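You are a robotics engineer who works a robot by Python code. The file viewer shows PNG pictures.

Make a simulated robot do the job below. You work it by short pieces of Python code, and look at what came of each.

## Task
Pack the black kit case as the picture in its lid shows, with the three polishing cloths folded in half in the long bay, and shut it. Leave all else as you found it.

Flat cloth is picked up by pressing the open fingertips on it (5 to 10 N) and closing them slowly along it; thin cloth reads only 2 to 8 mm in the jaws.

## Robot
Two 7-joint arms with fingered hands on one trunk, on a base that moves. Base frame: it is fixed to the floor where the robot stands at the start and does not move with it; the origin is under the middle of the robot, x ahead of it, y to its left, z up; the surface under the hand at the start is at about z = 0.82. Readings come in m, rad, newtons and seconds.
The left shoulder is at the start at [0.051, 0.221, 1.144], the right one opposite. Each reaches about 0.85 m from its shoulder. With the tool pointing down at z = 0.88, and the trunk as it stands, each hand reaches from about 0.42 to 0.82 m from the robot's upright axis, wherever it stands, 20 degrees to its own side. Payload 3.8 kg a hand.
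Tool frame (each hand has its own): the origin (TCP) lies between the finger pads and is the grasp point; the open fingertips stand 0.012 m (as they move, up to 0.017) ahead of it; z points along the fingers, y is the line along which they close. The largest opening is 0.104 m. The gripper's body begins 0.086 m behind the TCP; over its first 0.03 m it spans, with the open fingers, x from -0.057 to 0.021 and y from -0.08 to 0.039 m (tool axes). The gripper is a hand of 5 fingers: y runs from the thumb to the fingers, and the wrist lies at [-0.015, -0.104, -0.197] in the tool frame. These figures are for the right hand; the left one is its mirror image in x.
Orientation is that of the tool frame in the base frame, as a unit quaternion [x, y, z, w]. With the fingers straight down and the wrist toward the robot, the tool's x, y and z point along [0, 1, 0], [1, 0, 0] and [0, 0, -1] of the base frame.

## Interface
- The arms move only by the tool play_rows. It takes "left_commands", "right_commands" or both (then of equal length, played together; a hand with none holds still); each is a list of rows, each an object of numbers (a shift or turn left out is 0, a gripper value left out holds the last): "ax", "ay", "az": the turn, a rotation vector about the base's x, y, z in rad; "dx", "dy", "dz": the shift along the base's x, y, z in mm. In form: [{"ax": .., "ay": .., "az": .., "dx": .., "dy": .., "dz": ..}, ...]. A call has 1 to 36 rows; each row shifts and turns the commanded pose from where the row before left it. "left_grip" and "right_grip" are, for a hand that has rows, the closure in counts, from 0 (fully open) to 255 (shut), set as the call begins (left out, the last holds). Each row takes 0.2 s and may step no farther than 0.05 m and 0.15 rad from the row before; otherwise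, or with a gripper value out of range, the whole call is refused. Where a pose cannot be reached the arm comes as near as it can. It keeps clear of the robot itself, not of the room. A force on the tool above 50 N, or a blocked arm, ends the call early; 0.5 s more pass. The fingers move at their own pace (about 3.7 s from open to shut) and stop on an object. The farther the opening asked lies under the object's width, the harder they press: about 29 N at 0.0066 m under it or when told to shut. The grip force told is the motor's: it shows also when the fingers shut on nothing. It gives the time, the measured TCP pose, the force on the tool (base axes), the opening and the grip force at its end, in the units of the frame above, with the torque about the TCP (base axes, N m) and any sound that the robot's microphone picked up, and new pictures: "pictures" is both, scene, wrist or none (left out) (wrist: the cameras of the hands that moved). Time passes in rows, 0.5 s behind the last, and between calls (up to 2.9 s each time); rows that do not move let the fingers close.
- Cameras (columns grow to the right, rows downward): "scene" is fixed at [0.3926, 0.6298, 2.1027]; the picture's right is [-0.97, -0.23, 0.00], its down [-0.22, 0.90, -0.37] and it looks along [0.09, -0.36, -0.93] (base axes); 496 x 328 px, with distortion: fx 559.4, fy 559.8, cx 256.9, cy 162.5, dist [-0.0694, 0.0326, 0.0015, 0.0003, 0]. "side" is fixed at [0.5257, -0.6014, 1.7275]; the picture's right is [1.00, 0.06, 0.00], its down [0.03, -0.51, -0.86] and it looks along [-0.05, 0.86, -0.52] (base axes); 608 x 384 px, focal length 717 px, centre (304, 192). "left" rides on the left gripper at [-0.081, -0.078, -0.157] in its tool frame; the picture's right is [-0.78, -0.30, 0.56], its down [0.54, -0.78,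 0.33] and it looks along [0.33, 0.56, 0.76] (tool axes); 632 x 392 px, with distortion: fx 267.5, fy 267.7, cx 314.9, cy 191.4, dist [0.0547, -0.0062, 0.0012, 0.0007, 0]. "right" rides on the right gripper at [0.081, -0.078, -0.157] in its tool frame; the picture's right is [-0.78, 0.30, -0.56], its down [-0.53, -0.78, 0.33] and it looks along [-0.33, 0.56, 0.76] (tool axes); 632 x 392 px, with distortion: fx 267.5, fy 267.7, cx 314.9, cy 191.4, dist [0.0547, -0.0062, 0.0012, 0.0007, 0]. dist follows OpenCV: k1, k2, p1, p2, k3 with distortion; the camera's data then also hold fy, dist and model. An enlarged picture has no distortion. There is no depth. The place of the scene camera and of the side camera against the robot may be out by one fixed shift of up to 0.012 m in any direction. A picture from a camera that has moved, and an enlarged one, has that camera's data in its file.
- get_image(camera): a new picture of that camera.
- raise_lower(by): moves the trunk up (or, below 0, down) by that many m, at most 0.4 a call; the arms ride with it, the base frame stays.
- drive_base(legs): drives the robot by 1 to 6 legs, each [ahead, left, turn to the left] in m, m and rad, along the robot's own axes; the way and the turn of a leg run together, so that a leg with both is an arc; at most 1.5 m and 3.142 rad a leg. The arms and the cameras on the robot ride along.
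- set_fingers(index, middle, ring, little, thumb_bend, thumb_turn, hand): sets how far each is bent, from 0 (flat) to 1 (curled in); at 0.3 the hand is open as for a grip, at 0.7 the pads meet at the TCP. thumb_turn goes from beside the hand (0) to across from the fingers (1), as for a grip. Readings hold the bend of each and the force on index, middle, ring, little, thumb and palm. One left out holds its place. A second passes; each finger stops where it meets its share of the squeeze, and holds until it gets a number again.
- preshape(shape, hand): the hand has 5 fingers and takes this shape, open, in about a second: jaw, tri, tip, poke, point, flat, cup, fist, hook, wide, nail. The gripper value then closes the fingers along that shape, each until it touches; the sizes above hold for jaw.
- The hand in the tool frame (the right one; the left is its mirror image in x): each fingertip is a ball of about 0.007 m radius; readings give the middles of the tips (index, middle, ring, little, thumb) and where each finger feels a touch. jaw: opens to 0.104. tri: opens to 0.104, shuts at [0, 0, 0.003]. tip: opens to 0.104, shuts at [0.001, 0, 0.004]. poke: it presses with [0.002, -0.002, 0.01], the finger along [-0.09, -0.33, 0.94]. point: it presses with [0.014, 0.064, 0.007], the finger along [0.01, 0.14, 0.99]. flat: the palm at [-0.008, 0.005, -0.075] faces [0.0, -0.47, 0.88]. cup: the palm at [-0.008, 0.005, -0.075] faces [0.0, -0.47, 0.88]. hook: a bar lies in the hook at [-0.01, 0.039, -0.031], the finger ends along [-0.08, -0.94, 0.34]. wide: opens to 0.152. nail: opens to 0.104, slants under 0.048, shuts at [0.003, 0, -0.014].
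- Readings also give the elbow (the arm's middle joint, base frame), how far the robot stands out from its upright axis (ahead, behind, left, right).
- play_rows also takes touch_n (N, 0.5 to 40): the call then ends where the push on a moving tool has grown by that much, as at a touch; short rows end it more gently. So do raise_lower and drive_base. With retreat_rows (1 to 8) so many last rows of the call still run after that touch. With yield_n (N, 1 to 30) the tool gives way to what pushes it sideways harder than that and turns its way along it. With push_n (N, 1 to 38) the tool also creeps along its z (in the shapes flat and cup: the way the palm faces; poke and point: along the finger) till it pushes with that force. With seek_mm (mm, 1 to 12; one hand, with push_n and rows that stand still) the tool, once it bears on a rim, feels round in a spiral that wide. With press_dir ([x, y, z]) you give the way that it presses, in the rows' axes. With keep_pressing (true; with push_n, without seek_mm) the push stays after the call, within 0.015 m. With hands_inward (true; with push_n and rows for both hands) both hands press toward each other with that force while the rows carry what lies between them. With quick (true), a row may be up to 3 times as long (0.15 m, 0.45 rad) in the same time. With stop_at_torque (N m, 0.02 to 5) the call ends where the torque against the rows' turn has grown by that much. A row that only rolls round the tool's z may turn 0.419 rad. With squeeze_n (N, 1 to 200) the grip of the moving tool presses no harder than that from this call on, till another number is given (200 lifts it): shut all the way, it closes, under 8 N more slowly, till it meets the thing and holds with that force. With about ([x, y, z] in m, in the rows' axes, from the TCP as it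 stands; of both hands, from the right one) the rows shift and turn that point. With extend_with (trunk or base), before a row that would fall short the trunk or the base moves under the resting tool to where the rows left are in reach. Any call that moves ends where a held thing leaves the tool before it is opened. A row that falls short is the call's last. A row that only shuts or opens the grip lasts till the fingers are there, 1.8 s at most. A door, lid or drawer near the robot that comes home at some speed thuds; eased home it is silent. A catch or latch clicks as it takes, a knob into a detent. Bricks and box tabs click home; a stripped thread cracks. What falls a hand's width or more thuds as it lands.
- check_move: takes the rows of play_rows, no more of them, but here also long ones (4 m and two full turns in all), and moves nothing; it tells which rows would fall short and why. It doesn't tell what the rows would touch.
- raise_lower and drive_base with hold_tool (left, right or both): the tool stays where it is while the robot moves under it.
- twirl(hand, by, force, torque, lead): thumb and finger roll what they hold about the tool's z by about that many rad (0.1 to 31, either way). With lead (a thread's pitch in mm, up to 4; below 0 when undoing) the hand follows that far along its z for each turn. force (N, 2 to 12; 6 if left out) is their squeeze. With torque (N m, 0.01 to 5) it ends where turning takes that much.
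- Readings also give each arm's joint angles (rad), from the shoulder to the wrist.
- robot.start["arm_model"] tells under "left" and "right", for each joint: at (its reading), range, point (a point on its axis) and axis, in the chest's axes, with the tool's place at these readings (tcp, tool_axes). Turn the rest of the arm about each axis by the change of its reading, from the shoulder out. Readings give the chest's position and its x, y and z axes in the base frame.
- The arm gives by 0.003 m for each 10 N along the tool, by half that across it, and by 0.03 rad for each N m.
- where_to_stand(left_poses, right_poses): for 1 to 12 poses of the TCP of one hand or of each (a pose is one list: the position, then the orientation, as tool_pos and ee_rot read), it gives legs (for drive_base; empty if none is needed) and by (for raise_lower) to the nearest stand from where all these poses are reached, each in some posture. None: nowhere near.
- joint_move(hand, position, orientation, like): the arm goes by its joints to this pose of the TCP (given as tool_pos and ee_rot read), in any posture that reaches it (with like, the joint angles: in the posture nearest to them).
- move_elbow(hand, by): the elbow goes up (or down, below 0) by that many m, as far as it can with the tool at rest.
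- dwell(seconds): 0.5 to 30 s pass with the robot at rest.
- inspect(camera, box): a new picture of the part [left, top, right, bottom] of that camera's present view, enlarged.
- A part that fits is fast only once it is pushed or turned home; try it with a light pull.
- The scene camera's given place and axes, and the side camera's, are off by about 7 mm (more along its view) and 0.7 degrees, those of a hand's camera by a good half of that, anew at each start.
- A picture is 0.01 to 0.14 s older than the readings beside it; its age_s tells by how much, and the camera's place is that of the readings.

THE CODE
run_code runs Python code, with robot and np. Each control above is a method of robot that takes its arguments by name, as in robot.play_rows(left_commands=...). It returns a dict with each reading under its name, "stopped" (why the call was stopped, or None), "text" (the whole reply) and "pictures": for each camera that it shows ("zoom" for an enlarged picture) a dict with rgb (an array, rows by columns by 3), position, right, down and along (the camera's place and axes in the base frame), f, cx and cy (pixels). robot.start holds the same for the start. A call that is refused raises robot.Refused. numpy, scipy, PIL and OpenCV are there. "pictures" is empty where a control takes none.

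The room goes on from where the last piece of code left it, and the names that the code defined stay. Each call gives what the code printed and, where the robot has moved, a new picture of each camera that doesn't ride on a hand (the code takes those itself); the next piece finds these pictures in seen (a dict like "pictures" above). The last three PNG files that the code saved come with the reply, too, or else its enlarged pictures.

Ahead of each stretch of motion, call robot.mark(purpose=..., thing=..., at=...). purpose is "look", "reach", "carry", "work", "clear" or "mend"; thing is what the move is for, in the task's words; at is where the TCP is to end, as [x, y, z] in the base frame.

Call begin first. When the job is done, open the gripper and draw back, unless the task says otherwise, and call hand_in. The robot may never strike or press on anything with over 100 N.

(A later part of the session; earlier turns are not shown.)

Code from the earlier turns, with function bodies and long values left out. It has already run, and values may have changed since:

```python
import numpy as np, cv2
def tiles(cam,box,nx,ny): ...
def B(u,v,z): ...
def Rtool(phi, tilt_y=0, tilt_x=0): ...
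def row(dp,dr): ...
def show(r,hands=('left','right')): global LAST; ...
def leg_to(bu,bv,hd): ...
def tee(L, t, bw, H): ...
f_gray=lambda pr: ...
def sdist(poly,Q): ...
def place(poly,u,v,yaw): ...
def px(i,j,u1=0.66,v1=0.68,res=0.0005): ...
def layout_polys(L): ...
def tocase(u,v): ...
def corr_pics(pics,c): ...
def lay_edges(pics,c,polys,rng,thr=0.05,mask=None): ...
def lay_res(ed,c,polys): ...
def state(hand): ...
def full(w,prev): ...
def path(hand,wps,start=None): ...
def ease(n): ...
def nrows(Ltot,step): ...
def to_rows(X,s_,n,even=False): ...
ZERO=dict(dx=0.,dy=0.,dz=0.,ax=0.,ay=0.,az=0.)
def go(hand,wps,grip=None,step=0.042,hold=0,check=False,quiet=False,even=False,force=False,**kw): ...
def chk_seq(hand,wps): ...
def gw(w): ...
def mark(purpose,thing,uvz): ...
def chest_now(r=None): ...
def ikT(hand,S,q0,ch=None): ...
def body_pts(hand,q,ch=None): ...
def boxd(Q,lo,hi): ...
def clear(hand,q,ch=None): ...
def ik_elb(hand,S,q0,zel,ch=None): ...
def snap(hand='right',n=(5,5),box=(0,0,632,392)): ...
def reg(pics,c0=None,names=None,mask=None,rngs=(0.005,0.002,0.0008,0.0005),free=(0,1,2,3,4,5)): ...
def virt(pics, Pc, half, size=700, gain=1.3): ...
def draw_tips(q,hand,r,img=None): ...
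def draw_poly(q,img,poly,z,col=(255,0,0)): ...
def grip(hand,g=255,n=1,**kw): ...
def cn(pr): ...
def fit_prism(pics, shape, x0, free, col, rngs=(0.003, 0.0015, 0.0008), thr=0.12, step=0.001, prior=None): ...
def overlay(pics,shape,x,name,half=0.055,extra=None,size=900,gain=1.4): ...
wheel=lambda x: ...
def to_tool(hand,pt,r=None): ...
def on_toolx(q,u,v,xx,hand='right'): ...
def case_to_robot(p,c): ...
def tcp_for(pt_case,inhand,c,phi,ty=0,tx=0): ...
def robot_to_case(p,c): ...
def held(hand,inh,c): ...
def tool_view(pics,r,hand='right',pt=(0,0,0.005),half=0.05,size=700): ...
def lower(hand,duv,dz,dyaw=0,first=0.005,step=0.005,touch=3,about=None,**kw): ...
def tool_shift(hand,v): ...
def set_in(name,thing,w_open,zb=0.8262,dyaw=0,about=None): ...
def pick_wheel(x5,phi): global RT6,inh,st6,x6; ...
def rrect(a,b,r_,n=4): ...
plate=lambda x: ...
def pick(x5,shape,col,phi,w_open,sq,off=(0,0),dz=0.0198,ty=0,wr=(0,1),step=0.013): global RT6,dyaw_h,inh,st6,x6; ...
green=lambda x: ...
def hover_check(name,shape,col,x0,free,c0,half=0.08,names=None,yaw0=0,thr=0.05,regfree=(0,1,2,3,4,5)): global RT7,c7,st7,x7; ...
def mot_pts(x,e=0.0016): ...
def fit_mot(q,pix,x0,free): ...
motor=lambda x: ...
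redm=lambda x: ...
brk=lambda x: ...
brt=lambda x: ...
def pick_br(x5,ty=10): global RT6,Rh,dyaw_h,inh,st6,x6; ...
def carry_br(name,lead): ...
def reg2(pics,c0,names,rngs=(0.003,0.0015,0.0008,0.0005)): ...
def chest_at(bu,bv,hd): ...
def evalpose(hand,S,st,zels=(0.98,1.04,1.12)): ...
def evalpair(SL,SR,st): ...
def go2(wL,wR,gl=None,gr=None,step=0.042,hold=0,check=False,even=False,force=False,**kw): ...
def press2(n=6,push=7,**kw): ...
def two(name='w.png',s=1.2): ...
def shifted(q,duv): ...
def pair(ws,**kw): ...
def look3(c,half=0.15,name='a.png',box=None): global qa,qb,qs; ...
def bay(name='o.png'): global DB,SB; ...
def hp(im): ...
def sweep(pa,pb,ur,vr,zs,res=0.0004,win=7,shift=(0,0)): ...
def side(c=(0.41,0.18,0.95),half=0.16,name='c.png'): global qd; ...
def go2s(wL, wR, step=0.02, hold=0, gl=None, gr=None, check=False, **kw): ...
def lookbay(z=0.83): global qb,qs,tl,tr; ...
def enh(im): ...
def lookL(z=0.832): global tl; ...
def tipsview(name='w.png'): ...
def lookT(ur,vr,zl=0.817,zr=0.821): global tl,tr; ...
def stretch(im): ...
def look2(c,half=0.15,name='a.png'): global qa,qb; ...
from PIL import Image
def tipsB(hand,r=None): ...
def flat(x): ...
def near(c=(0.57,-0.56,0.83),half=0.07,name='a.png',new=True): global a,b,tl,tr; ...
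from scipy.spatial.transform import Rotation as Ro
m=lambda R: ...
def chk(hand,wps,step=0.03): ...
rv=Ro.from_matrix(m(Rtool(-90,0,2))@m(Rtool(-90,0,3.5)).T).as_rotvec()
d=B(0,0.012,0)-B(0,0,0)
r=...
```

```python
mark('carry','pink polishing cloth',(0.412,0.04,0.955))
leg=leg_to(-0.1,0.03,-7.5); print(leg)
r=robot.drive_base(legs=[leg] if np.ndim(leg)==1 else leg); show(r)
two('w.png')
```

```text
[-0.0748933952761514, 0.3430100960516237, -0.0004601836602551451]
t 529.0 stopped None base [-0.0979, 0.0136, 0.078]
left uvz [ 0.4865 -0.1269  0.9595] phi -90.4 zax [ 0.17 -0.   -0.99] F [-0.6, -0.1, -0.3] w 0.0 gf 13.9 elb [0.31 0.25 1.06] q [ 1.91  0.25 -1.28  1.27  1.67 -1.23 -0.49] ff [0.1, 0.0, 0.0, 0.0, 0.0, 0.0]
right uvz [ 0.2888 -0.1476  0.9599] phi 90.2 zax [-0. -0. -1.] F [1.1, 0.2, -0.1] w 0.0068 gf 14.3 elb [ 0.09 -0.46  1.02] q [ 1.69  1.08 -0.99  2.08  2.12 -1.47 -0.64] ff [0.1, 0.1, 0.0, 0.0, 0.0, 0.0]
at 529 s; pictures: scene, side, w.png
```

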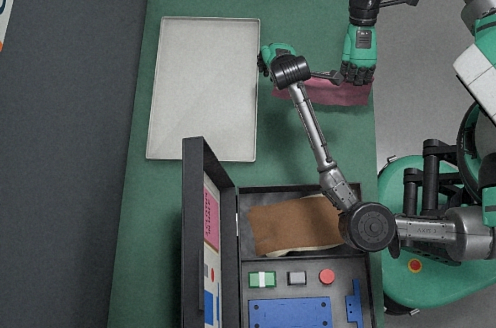

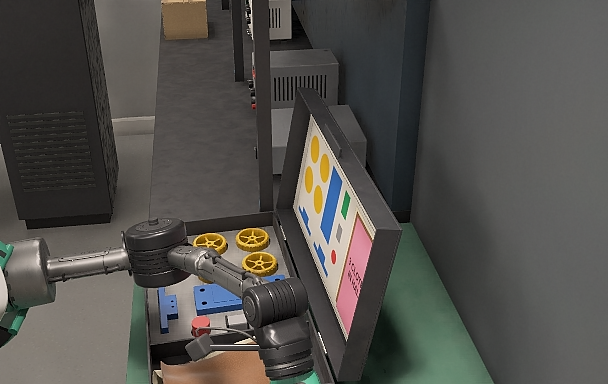

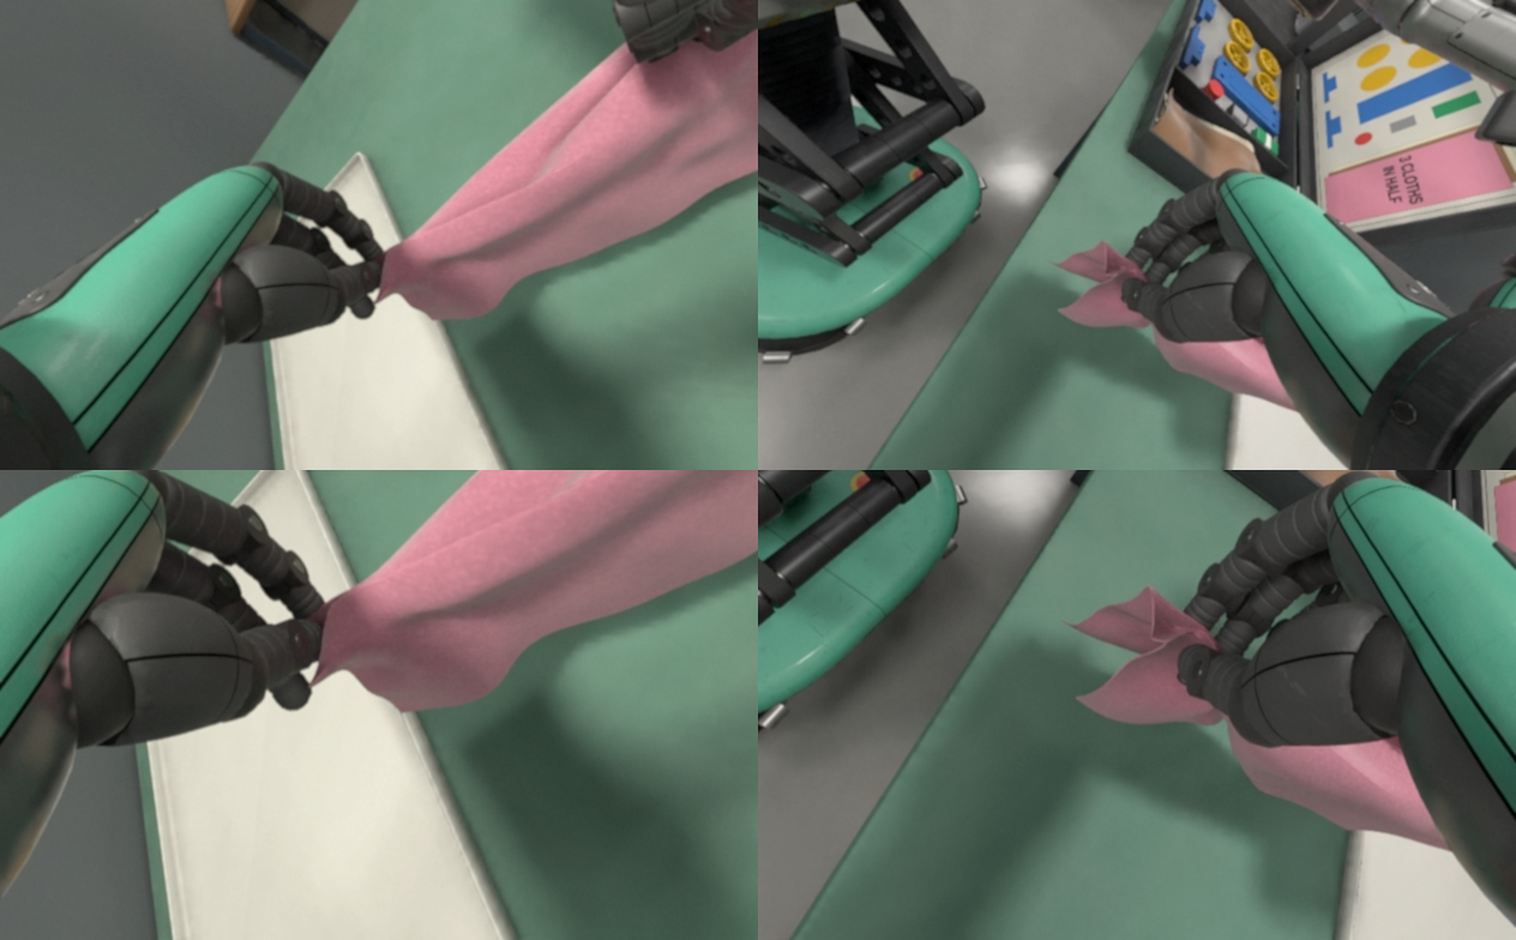

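```python
wL=[(0.497,-0.05,0.958,-89,12,0),(0.513,0.04,0.950,-87.3,15,0),(0.518,0.085,0.924,-87,15,-3),(0.519,0.130,0.906,-87,15,-8),(0.519,0.182,0.894,-87,15,-15),(0.519,0.222,0.884,-87,15,-20),(0.518,0.240,0.876,-87,15,-22)]
wR=[(0.300,-0.074,0.958,91,0,0),(0.316,0.012,0.951,92.7,0,0),(0.320,0.055,0.926,93,0,3),(0.322,0.099,0.909,93,0,8),(0.322,0.151,0.897,93,0,15),(0.321,0.192,0.887,93,0,20),(0.320,0.211,0.880,93,0,22)]
go2s(wL,wR,step=0.016,check=True)
lookbay(0.845)
```

```text
rows 26 spacing 0.1984..0.2004
CHECK ['every row is in reach']
at 530 s; pictures: scene, side, b.png
```

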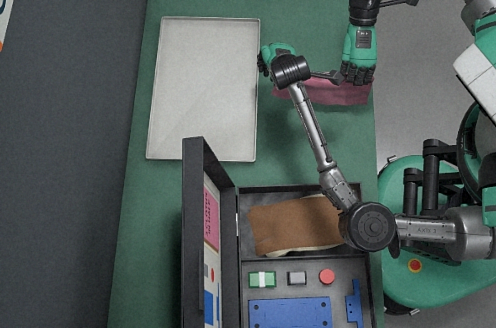

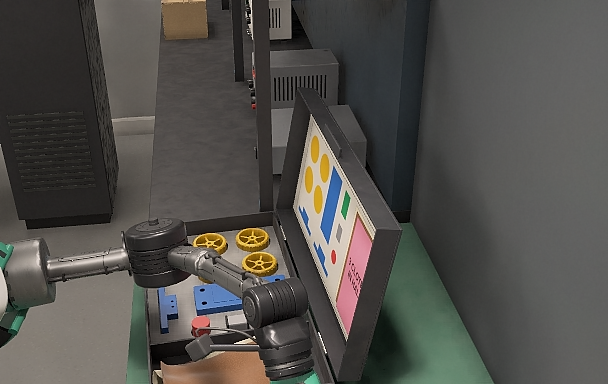

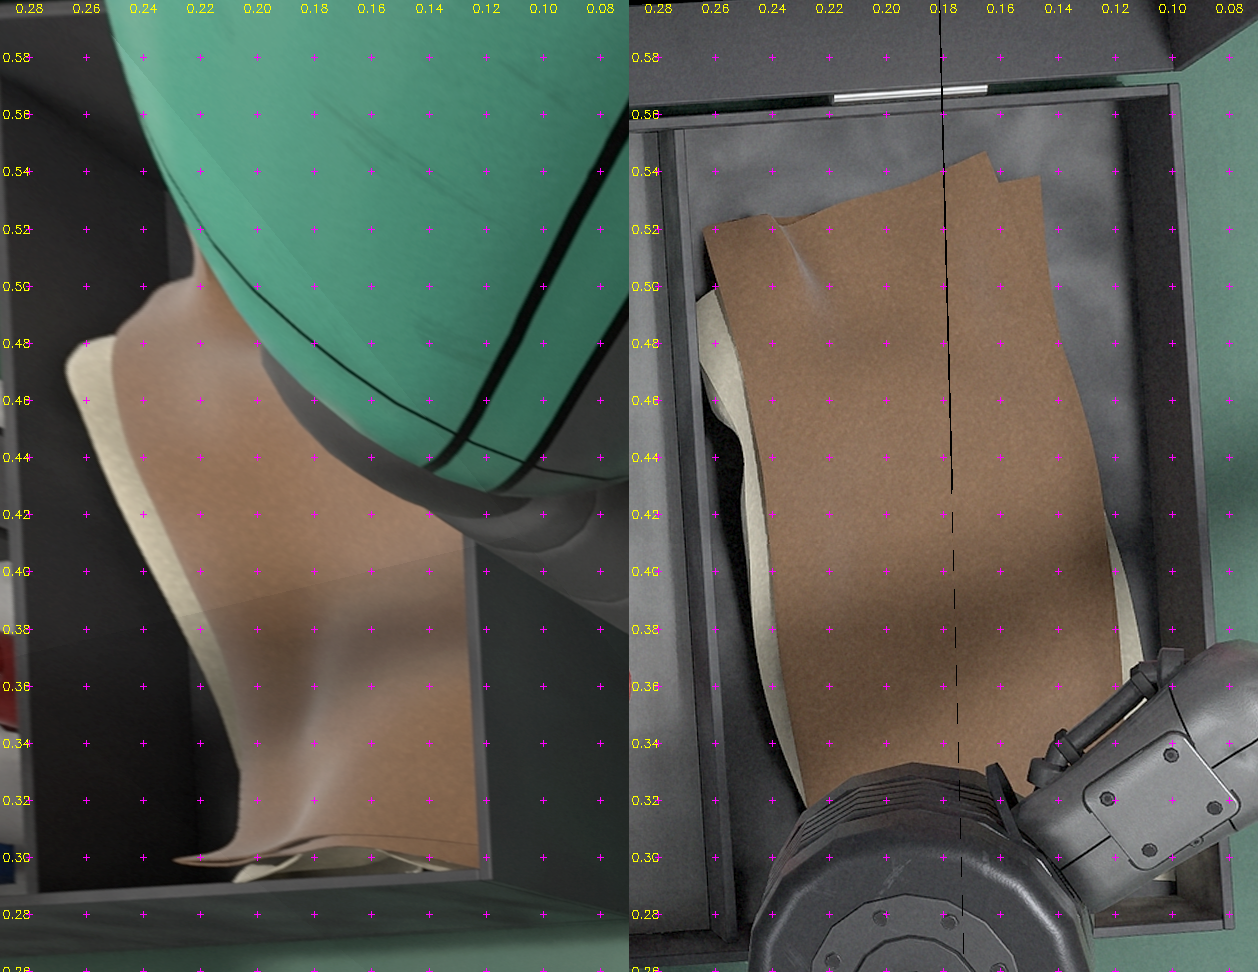

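```python
mark('carry','pink polishing cloth',(0.42,0.225,0.878))
r=go2s(wL,wR,step=0.016)
lookbay(0.85)
two('w.png')
side((0.42,0.18,0.88),0.17)
```

```text
rows 26 spacing 0.1984..0.2004
t 536.0 stopped None base [-0.0979, 0.0136, 0.078]
left uvz [0.5176 0.2395 0.8762] phi -93.1 zax [ 0.26 -0.36 -0.9 ] F [-2.1, -0.8, 0.2] w 0.0 gf 13.8 elb [0.17 0.49 0.99] q [ 1.36  1.23 -0.98  1.51  2.34 -1.16 -1.48] ff [0.0, 0.1, 0.0, 0.0, 0.0, 0.0]
right uvz [0.3204 0.2107 0.8802] phi 93.0 zax [ 0.02 -0.38 -0.93] F [2.3, 0.5, 0.3] w 0.0068 gf 14.2 elb [ 0.24 -0.13  1.08] q [ 2.04 -0.27 -1.54  1.23  1.81 -1.36 -0.26] ff [0.1, 0.0, 0.1, 0.1, 0.0, 0.1]
extra {"left joints allow a turn about the tool's z of": [1.92, -0.873], "right joints allow a turn about the tool's z of": [1.222, -0.349]}
at 536 s; pictures: scene, side, b.png, w.png, c.png
```

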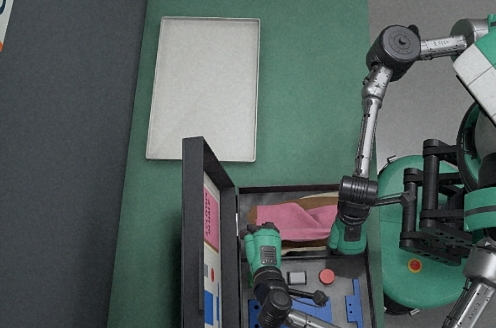

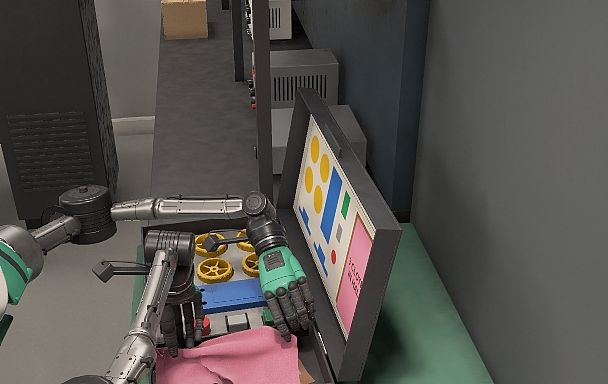

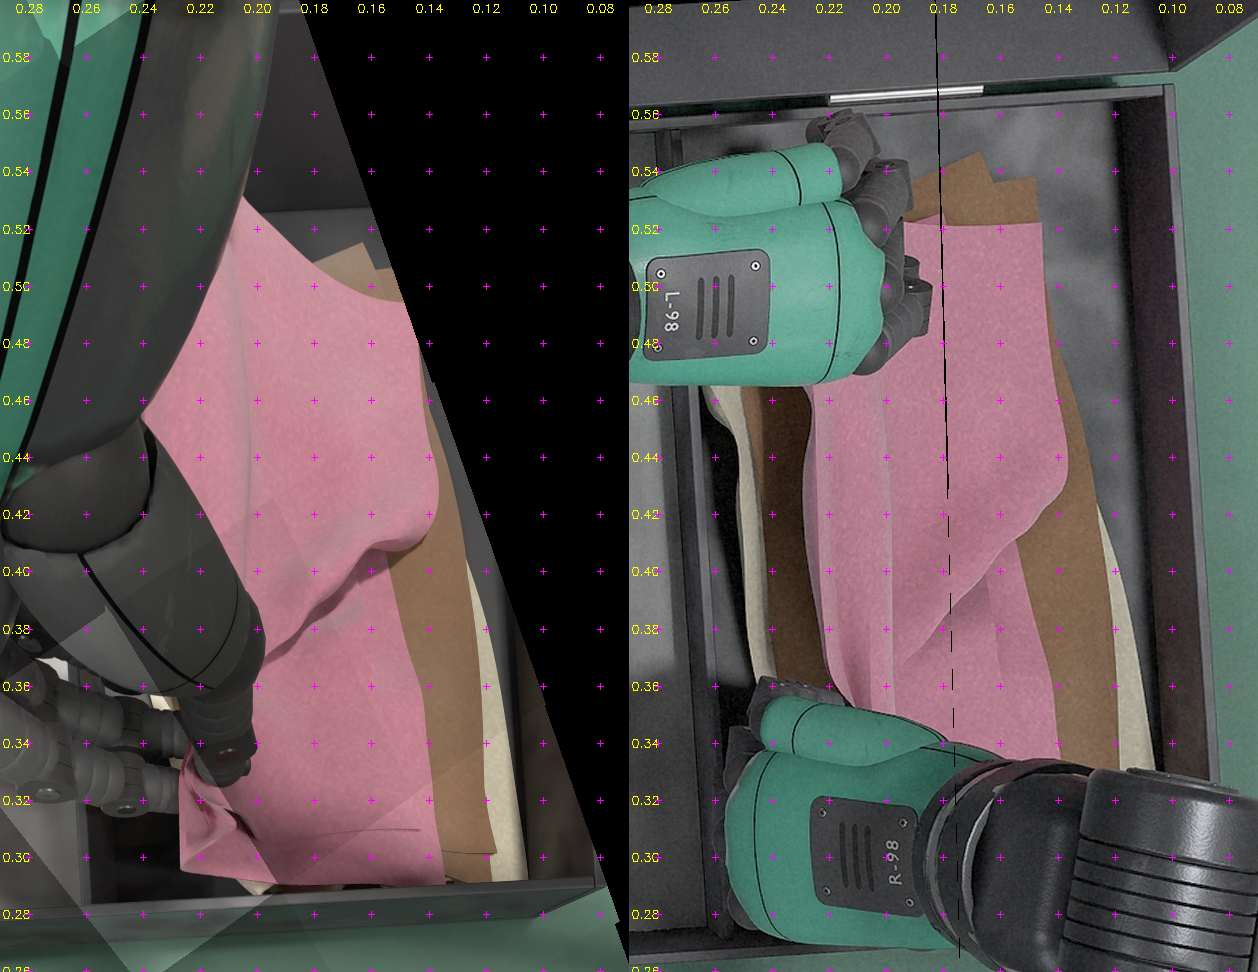

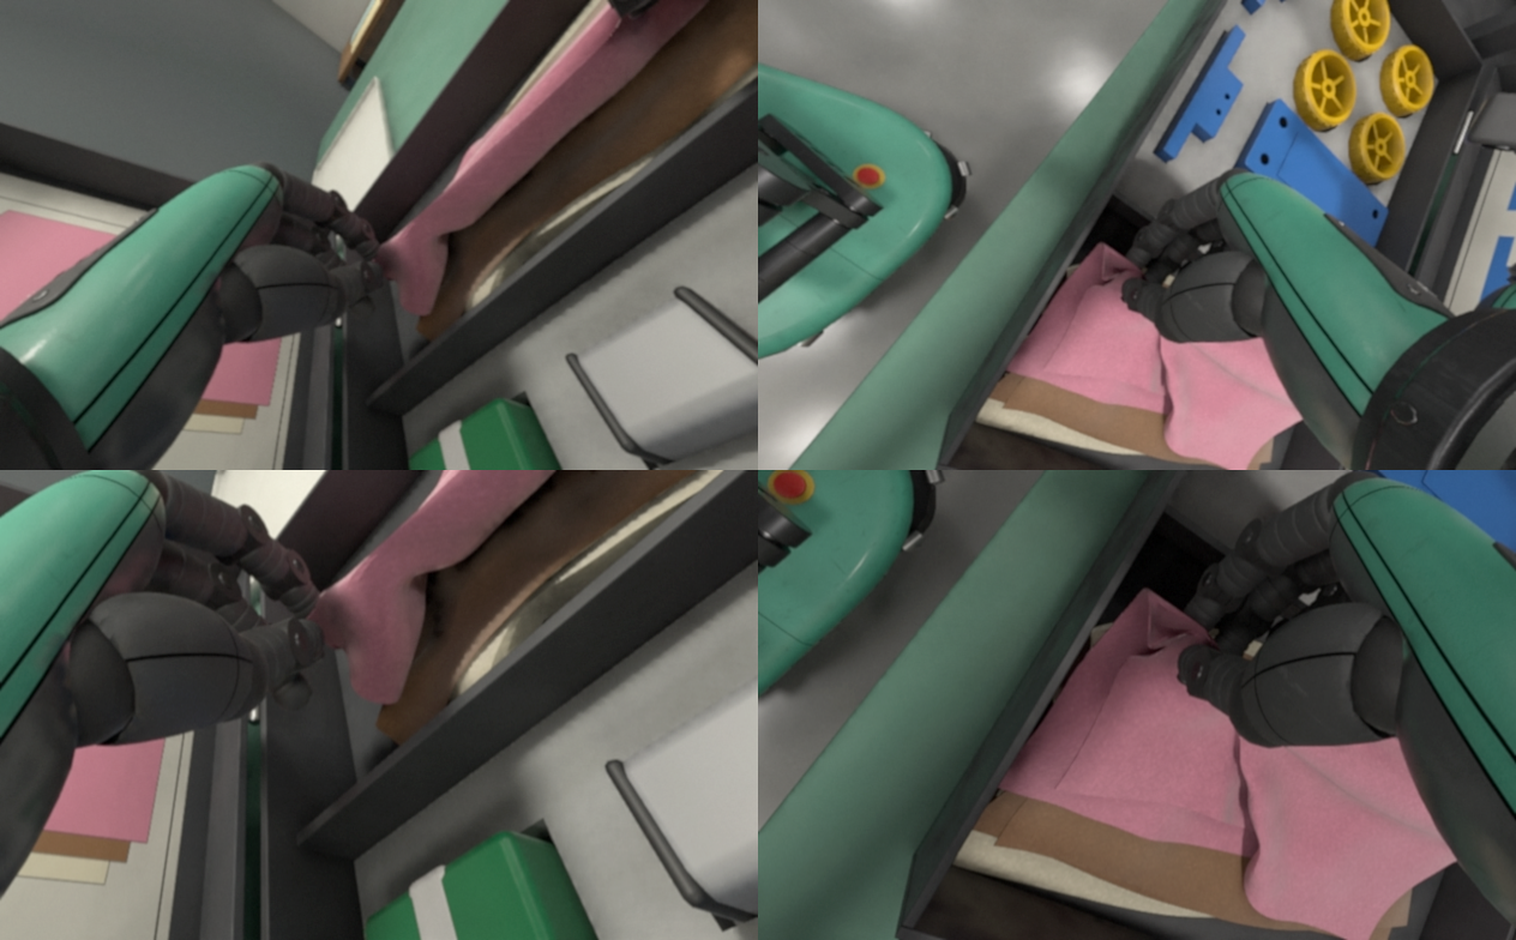

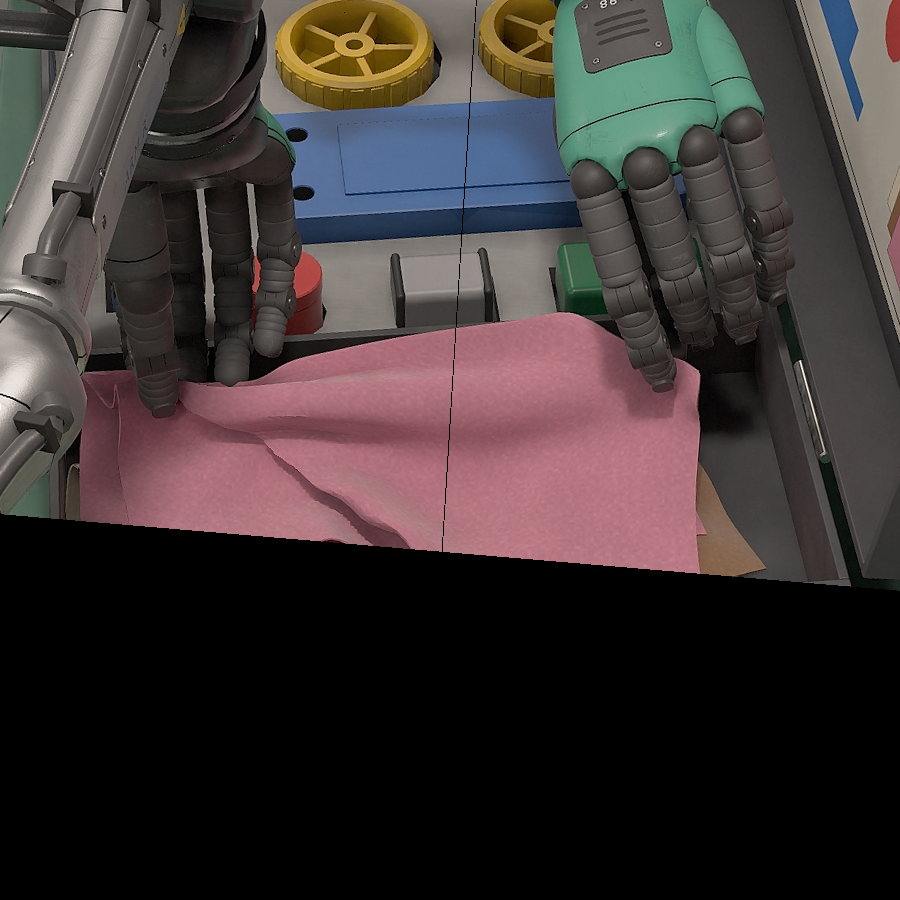

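```python
tl=flat(snap('left')); tr=flat(snap('right'))
a=virt(tl,B(0.50,0.235,0.86),0.07,size=800,gain=1.8); b=virt(tr,B(0.33,0.18,0.86),0.10,size=800,gain=1.5)
Image.fromarray(np.hstack([a['rgb'],b['rgb']]).astype(np.uint8)).save('a.png')
print(tipsB('left'),tipsB('right'))
```

```text
[[0.5106 0.2174 0.8788]
 [0.5285 0.2445 0.8755]
 [0.5439 0.2367 0.8844]
 [0.5546 0.2402 0.9003]
 [0.5151 0.231  0.8789]] [[0.3137 0.2248 0.8706]
 [0.3312 0.2217 0.8712]
 [0.3475 0.2212 0.8761]
 [0.3623 0.2291 0.8858]
 [0.3213 0.2095 0.8799]]
at 536 s; pictures: a.png
```

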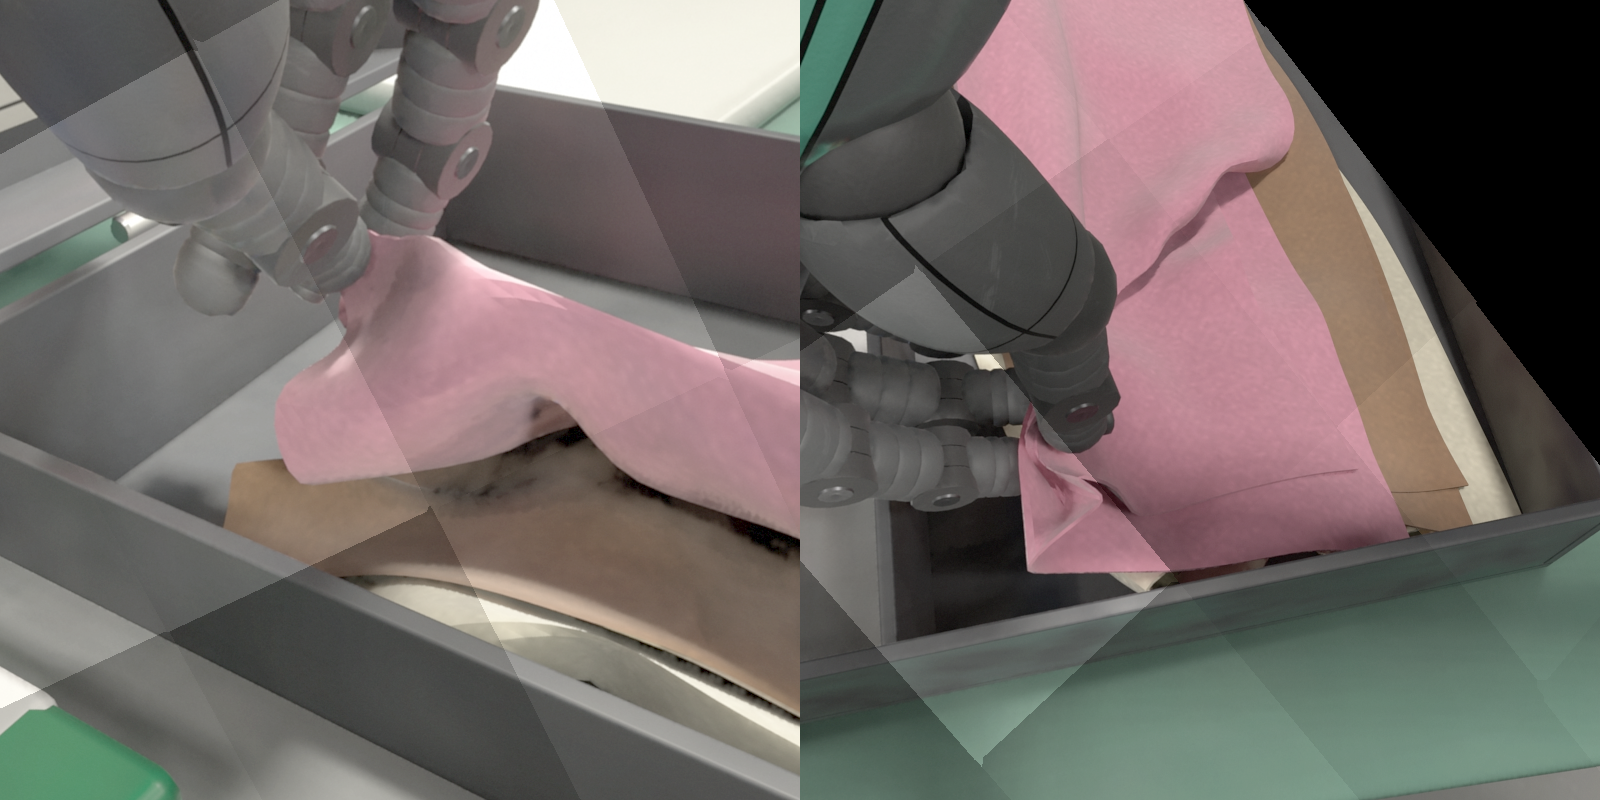

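```python
r=go2s([(0.516,0.251,0.879,-87,15,-22),(0.514,0.262,0.881,-87,15,-22)],[(0.3205,0.212,0.879,93,0,22),(0.321,0.213,0.877,93,0,22)],step=0.007)
lookbay(0.85)
tl=flat(snap('left'))
a=virt(tl,B(0.50,0.25,0.86),0.07,size=800,gain=1.8); Image.fromarray(a['rgb'].astype(np.uint8)).save('a.png')
```

```text
rows 5 spacing 0.1992..0.1994
t 537.3 stopped None base [-0.0979, 0.0136, 0.078]
left uvz [0.5139 0.262  0.8811] phi -93.0 zax [ 0.26 -0.37 -0.89] F [-1.2, -1.0, 0.2] w 0.0 gf 14.1 elb [0.16 0.5  0.99] q [ 1.35  1.26 -0.96  1.48  2.37 -1.2  -1.52] ff [0.1, 0.0, 0.0, 0.0, 0.0, 0.1]
right uvz [0.3209 0.2123 0.8769] phi 92.9 zax [ 0.03 -0.37 -0.93] F [1.6, 0.3, 0.4] w 0.0068 gf 14.1 elb [ 0.24 -0.13  1.08] q [ 2.04 -0.27 -1.55  1.23  1.8  -1.35 -0.25] ff [0.0, 0.0, 0.0, 0.1, 0.0, 0.0]
extra {"left joints allow a turn about the tool's z of": [1.92, -0.873], "right joints allow a turn about the tool's z of": [1.222, -0.349]}
at 537 s; pictures: scene, side, b.png, a.png
```

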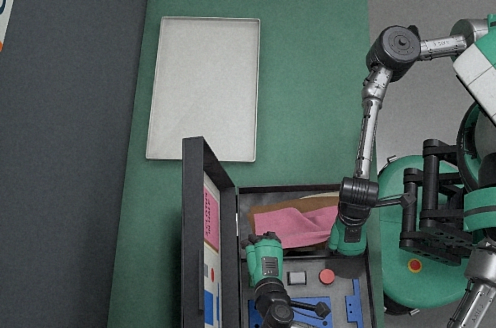

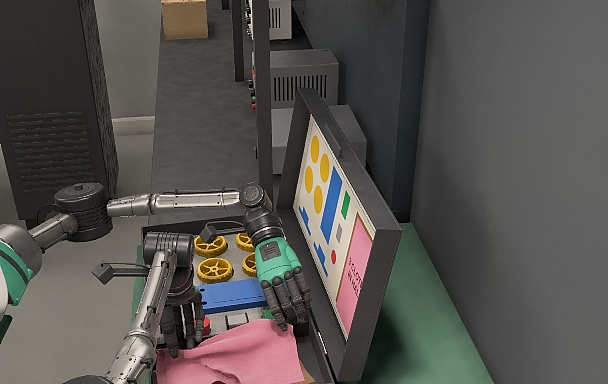

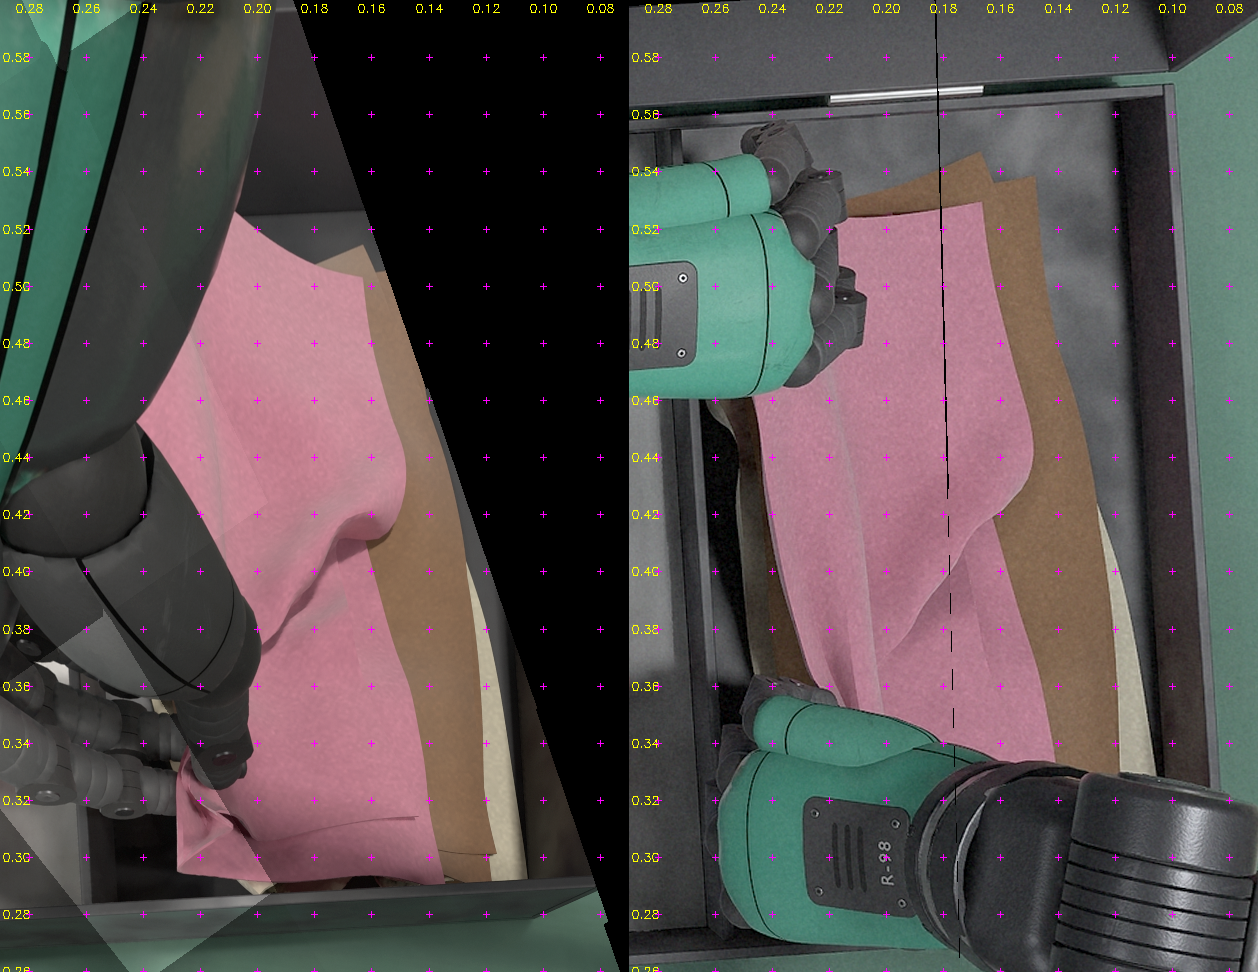

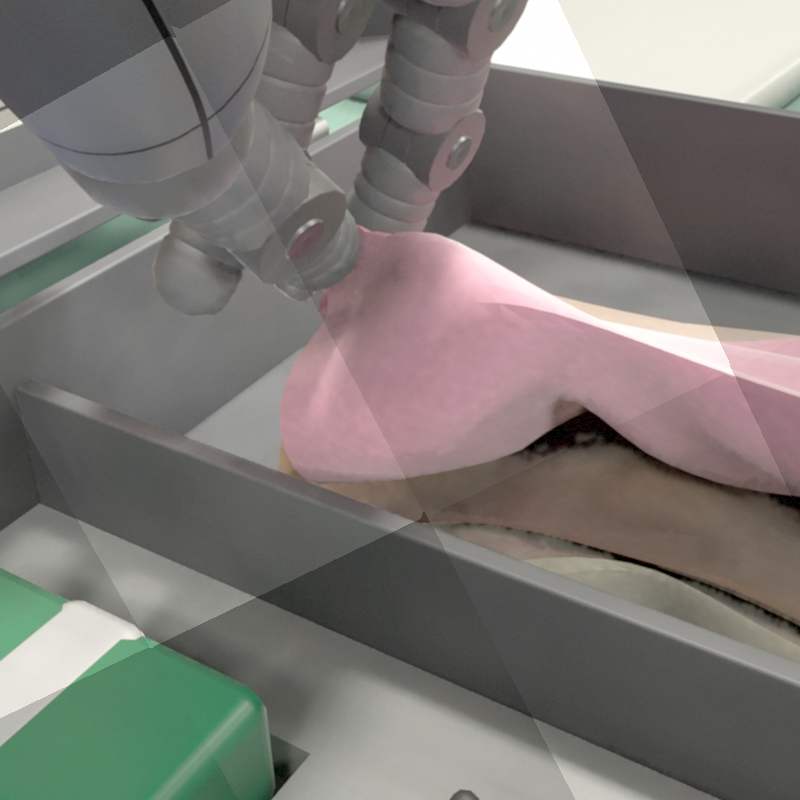

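```python
mark('clear','pink polishing cloth',(0.40,0.22,0.97))
r=robot.play_rows(left_commands=[ZERO]*4,right_commands=[ZERO]*4,left_grip=gw(0.022),right_grip=gw(0.024)); show(r); print(tipsB('left',r),tipsB('right',r))
r=go2s([(0.513,0.272,0.890,-87,15,-22),(0.511,0.285,0.905,-87,15,-18),(0.505,0.285,0.93,-88,14,-10),(0.49,0.26,0.975,-90,10,0)],
       [(0.321,0.232,0.884,93,0,22),(0.320,0.250,0.900,93,0,16),(0.315,0.248,0.928,92,0,8),(0.305,0.19,0.975,90,0,0)],step=0.018)
lookbay(0.85)
side((0.42,0.18,0.88),0.17)
two('w.png')
```

```text
t 538.9 stopped None base [-0.0979, 0.0136, 0.078]
left uvz [0.5141 0.2616 0.881 ] phi -93.0 zax [ 0.26 -0.37 -0.89] F [0.2, -0.2, 0.1] w 0.0216 gf 0.1 elb [0.16 0.5  0.99] q [ 1.35  1.26 -0.96  1.48  2.37 -1.2  -1.52] ff [0.1, 0.0, 0.0, 0.1, 0.0, 0.0]
right uvz [0.321  0.2125 0.8765] phi 92.8 zax [ 0.03 -0.37 -0.93] F [0.4, 0.1, 0.3] w 0.0238 gf 0.1 elb [ 0.24 -0.13  1.08] q [ 2.04 -0.27 -1.55  1.23  1.8  -1.35 -0.25] ff [0.0, 0.0, 0.0, 0.1, 0.0, 0.0]
extra {'left_mean force': [-0.28, -0.45, 0.2], 'right_mean force': [0.74, -0.07, 0.27], "left joints allow a turn about the tool's z of": [1.92, -0.873], "right joints allow a turn about the tool's z of": [1.222, -0.349]}
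[[0.508  0.2437 0.8823]
 [0.5243 0.2437 0.8875]
 [0.5405 0.2462 0.8949]
 [0.5524 0.2488 0.9102]
 [0.5159 0.2788 0.8708]] [[0.3144 0.2283 0.8657]
 [0.3319 0.2288 0.8667]
 [0.3479 0.2309 0.8696]
 [0.3615 0.2383 0.8803]
 [0.3224 0.193  0.8812]]
rows 13 spacing 0.1934..0.1993
t 542.5 stopped None base [-0.0979, 0.0136, 0.078]
left uvz [0.49   0.2602 0.975 ] phi -89.8 zax [ 0.18 -0.   -0.98] F [0.4, -0.1, 0.2] w 0.0216 gf 0.0 elb [0.19 0.48 1.03] q [ 1.7   1.15 -0.97  1.55  1.98 -1.54 -1.03] ff [0.0, 0.1, 0.0, 0.0, 0.0, 0.0]
right uvz [0.3047 0.1904 0.9747] phi 90.0 zax [-0. -0. -1.] F [0.7, 0.0, 0.0] w 0.0238 gf 0.1 elb [ 0.24 -0.23  1.13] q [ 2.16  0.09 -1.47  1.6   1.99 -1.05 -0.18] ff [0.1, 0.0, 0.0, 0.1, 0.1, 0.0]
extra {"left joints allow a turn about the tool's z of": [1.92, -4.014], "right joints allow a turn about the tool's z of": [1.745, -1.222]}
at 542 s; pictures: scene, side, b.png, c.png, w.png
```

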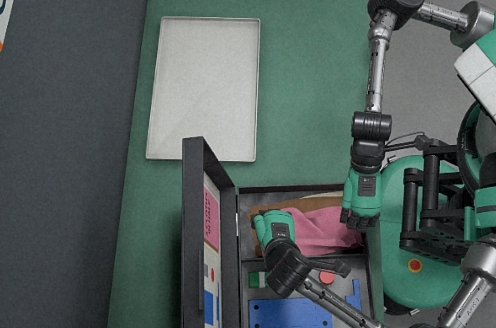

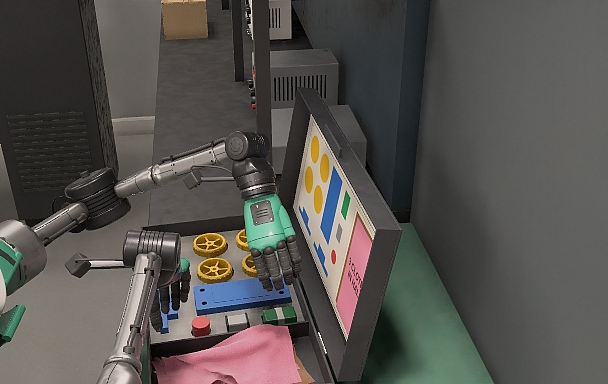

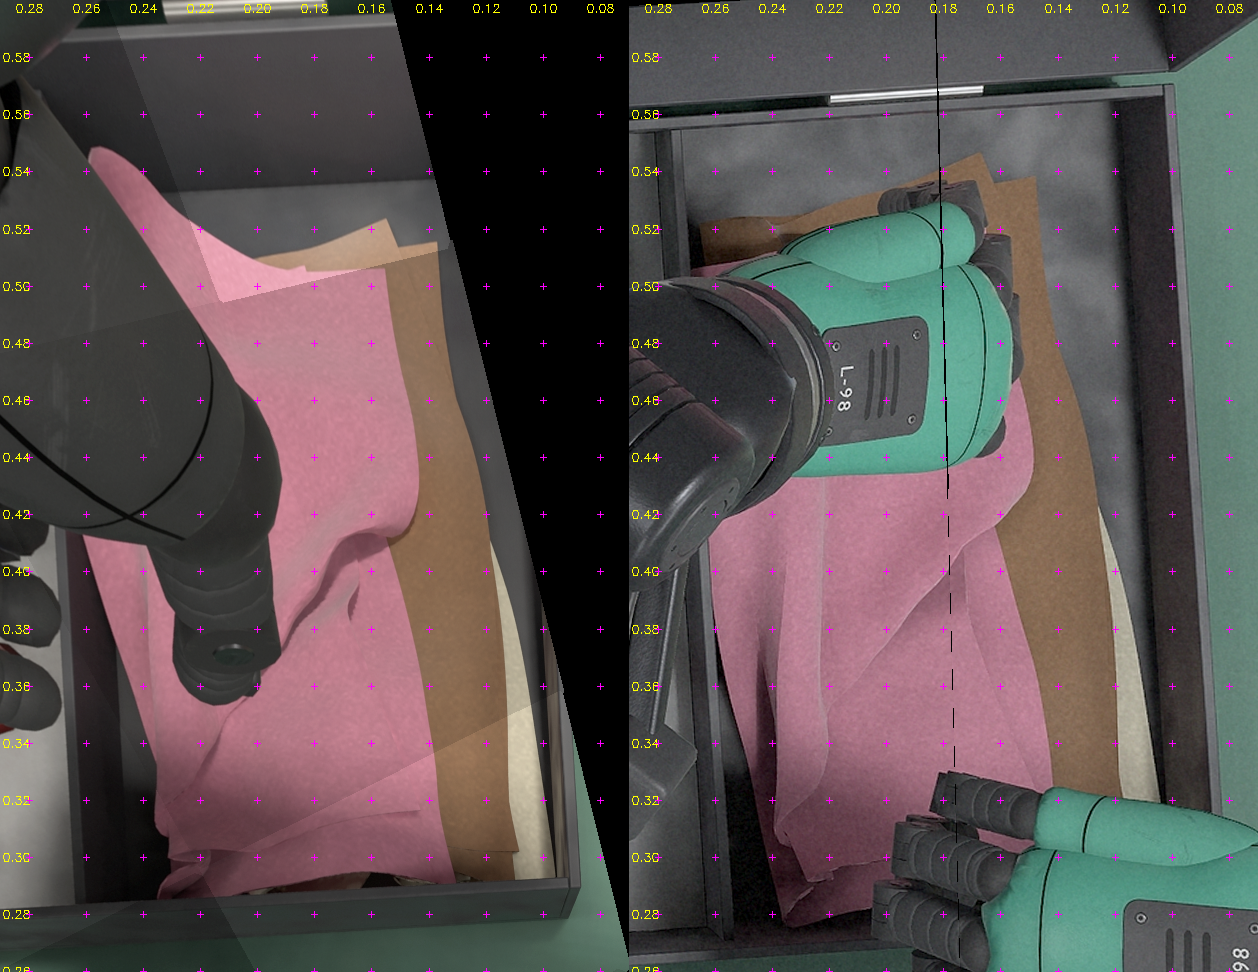

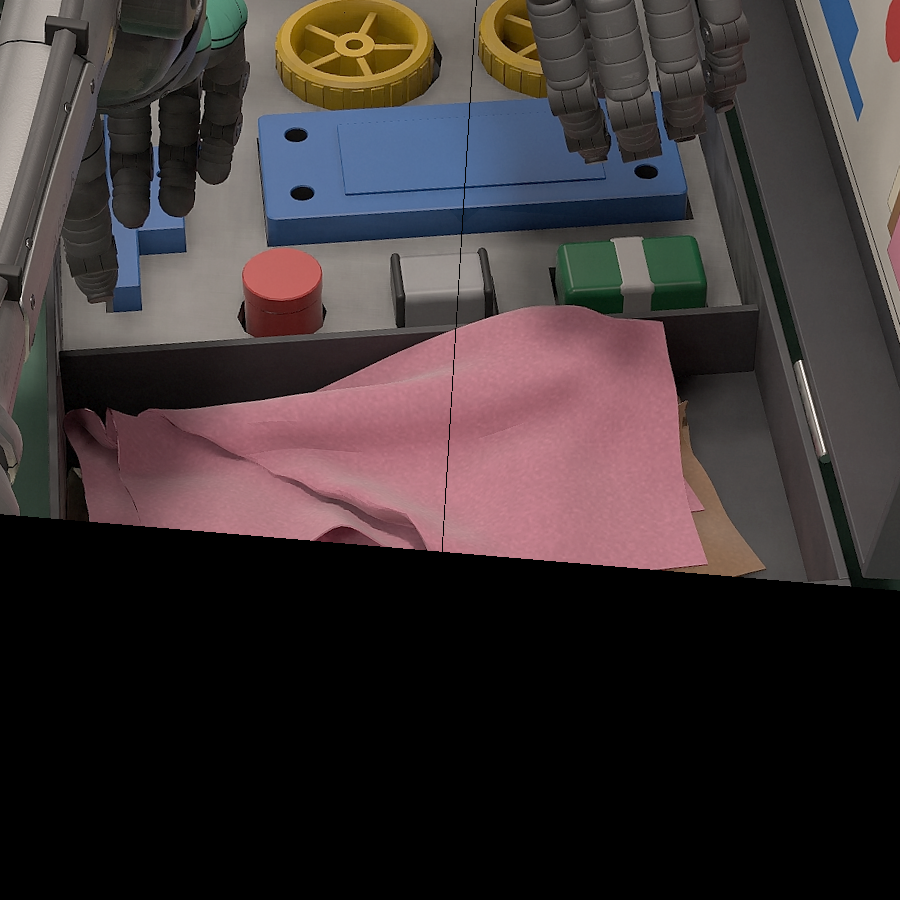

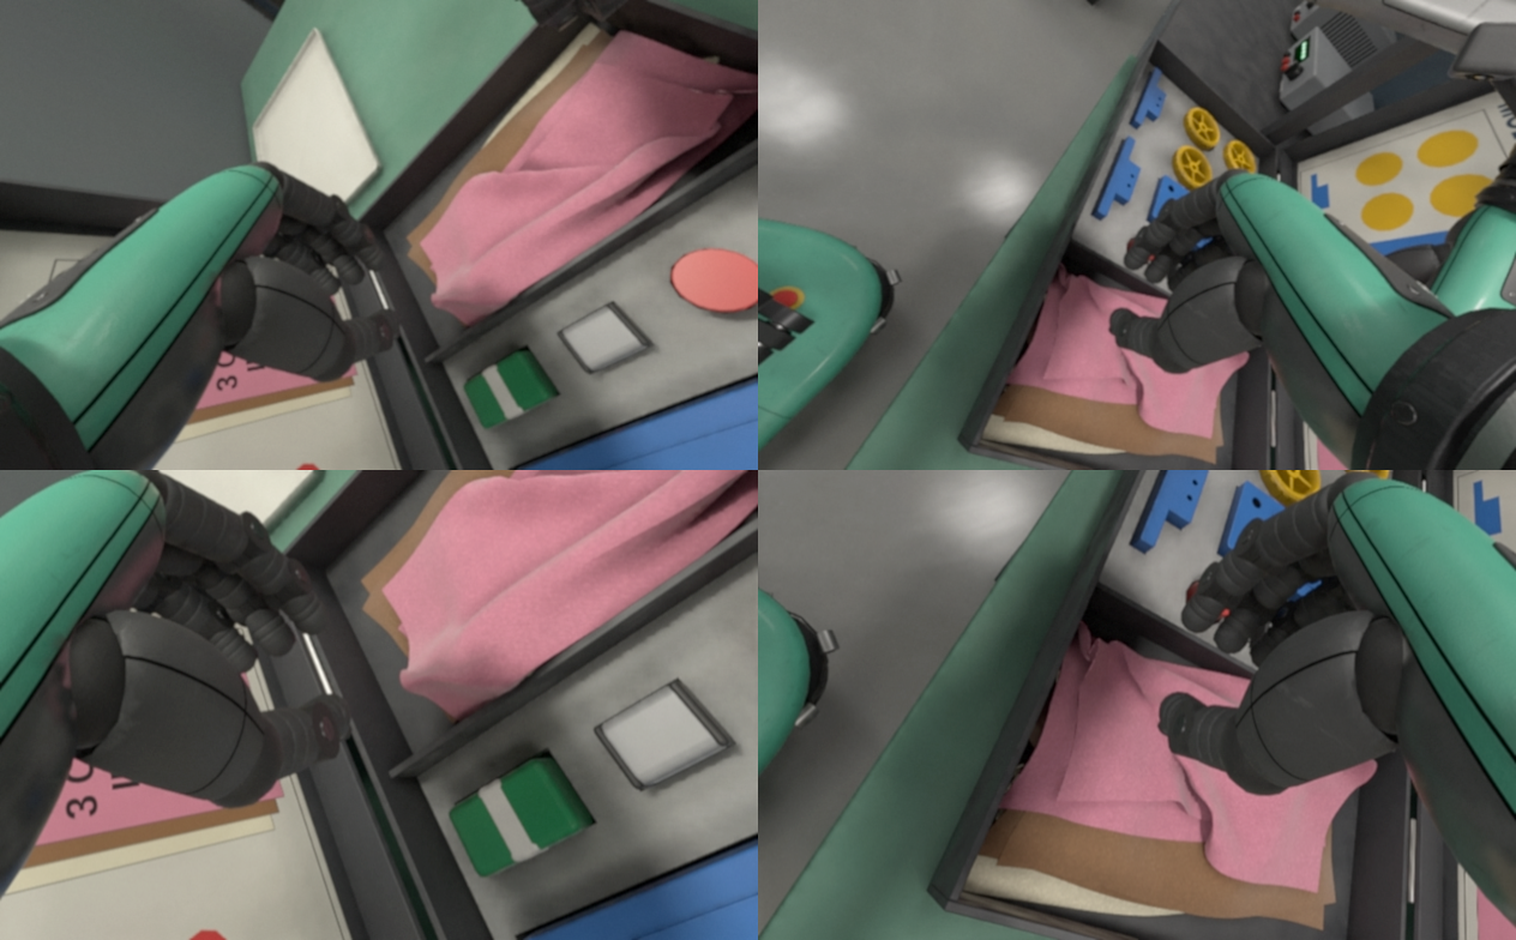

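```python
tl=flat(snap('left')); tr=flat(snap('right'))
ts=flat(tiles('side',(140,300,340,384),3,2))
c=B(0.45,0.22,0.86)
a=virt(tl,c,0.13,size=900,gain=1.5); b=virt(ts,c,0.13,size=900,gain=1.3)
Image.fromarray(np.hstack([a['rgb'],b['rgb']]).astype(np.uint8)).save('a.png')
a2=virt(tr,B(0.40,0.19,0.85),0.13,size=900,gain=1.5)
Image.fromarray(a2['rgb'].astype(np.uint8)).save('c.png')
```

```text
at 542 s; pictures: a.png, c.png
```

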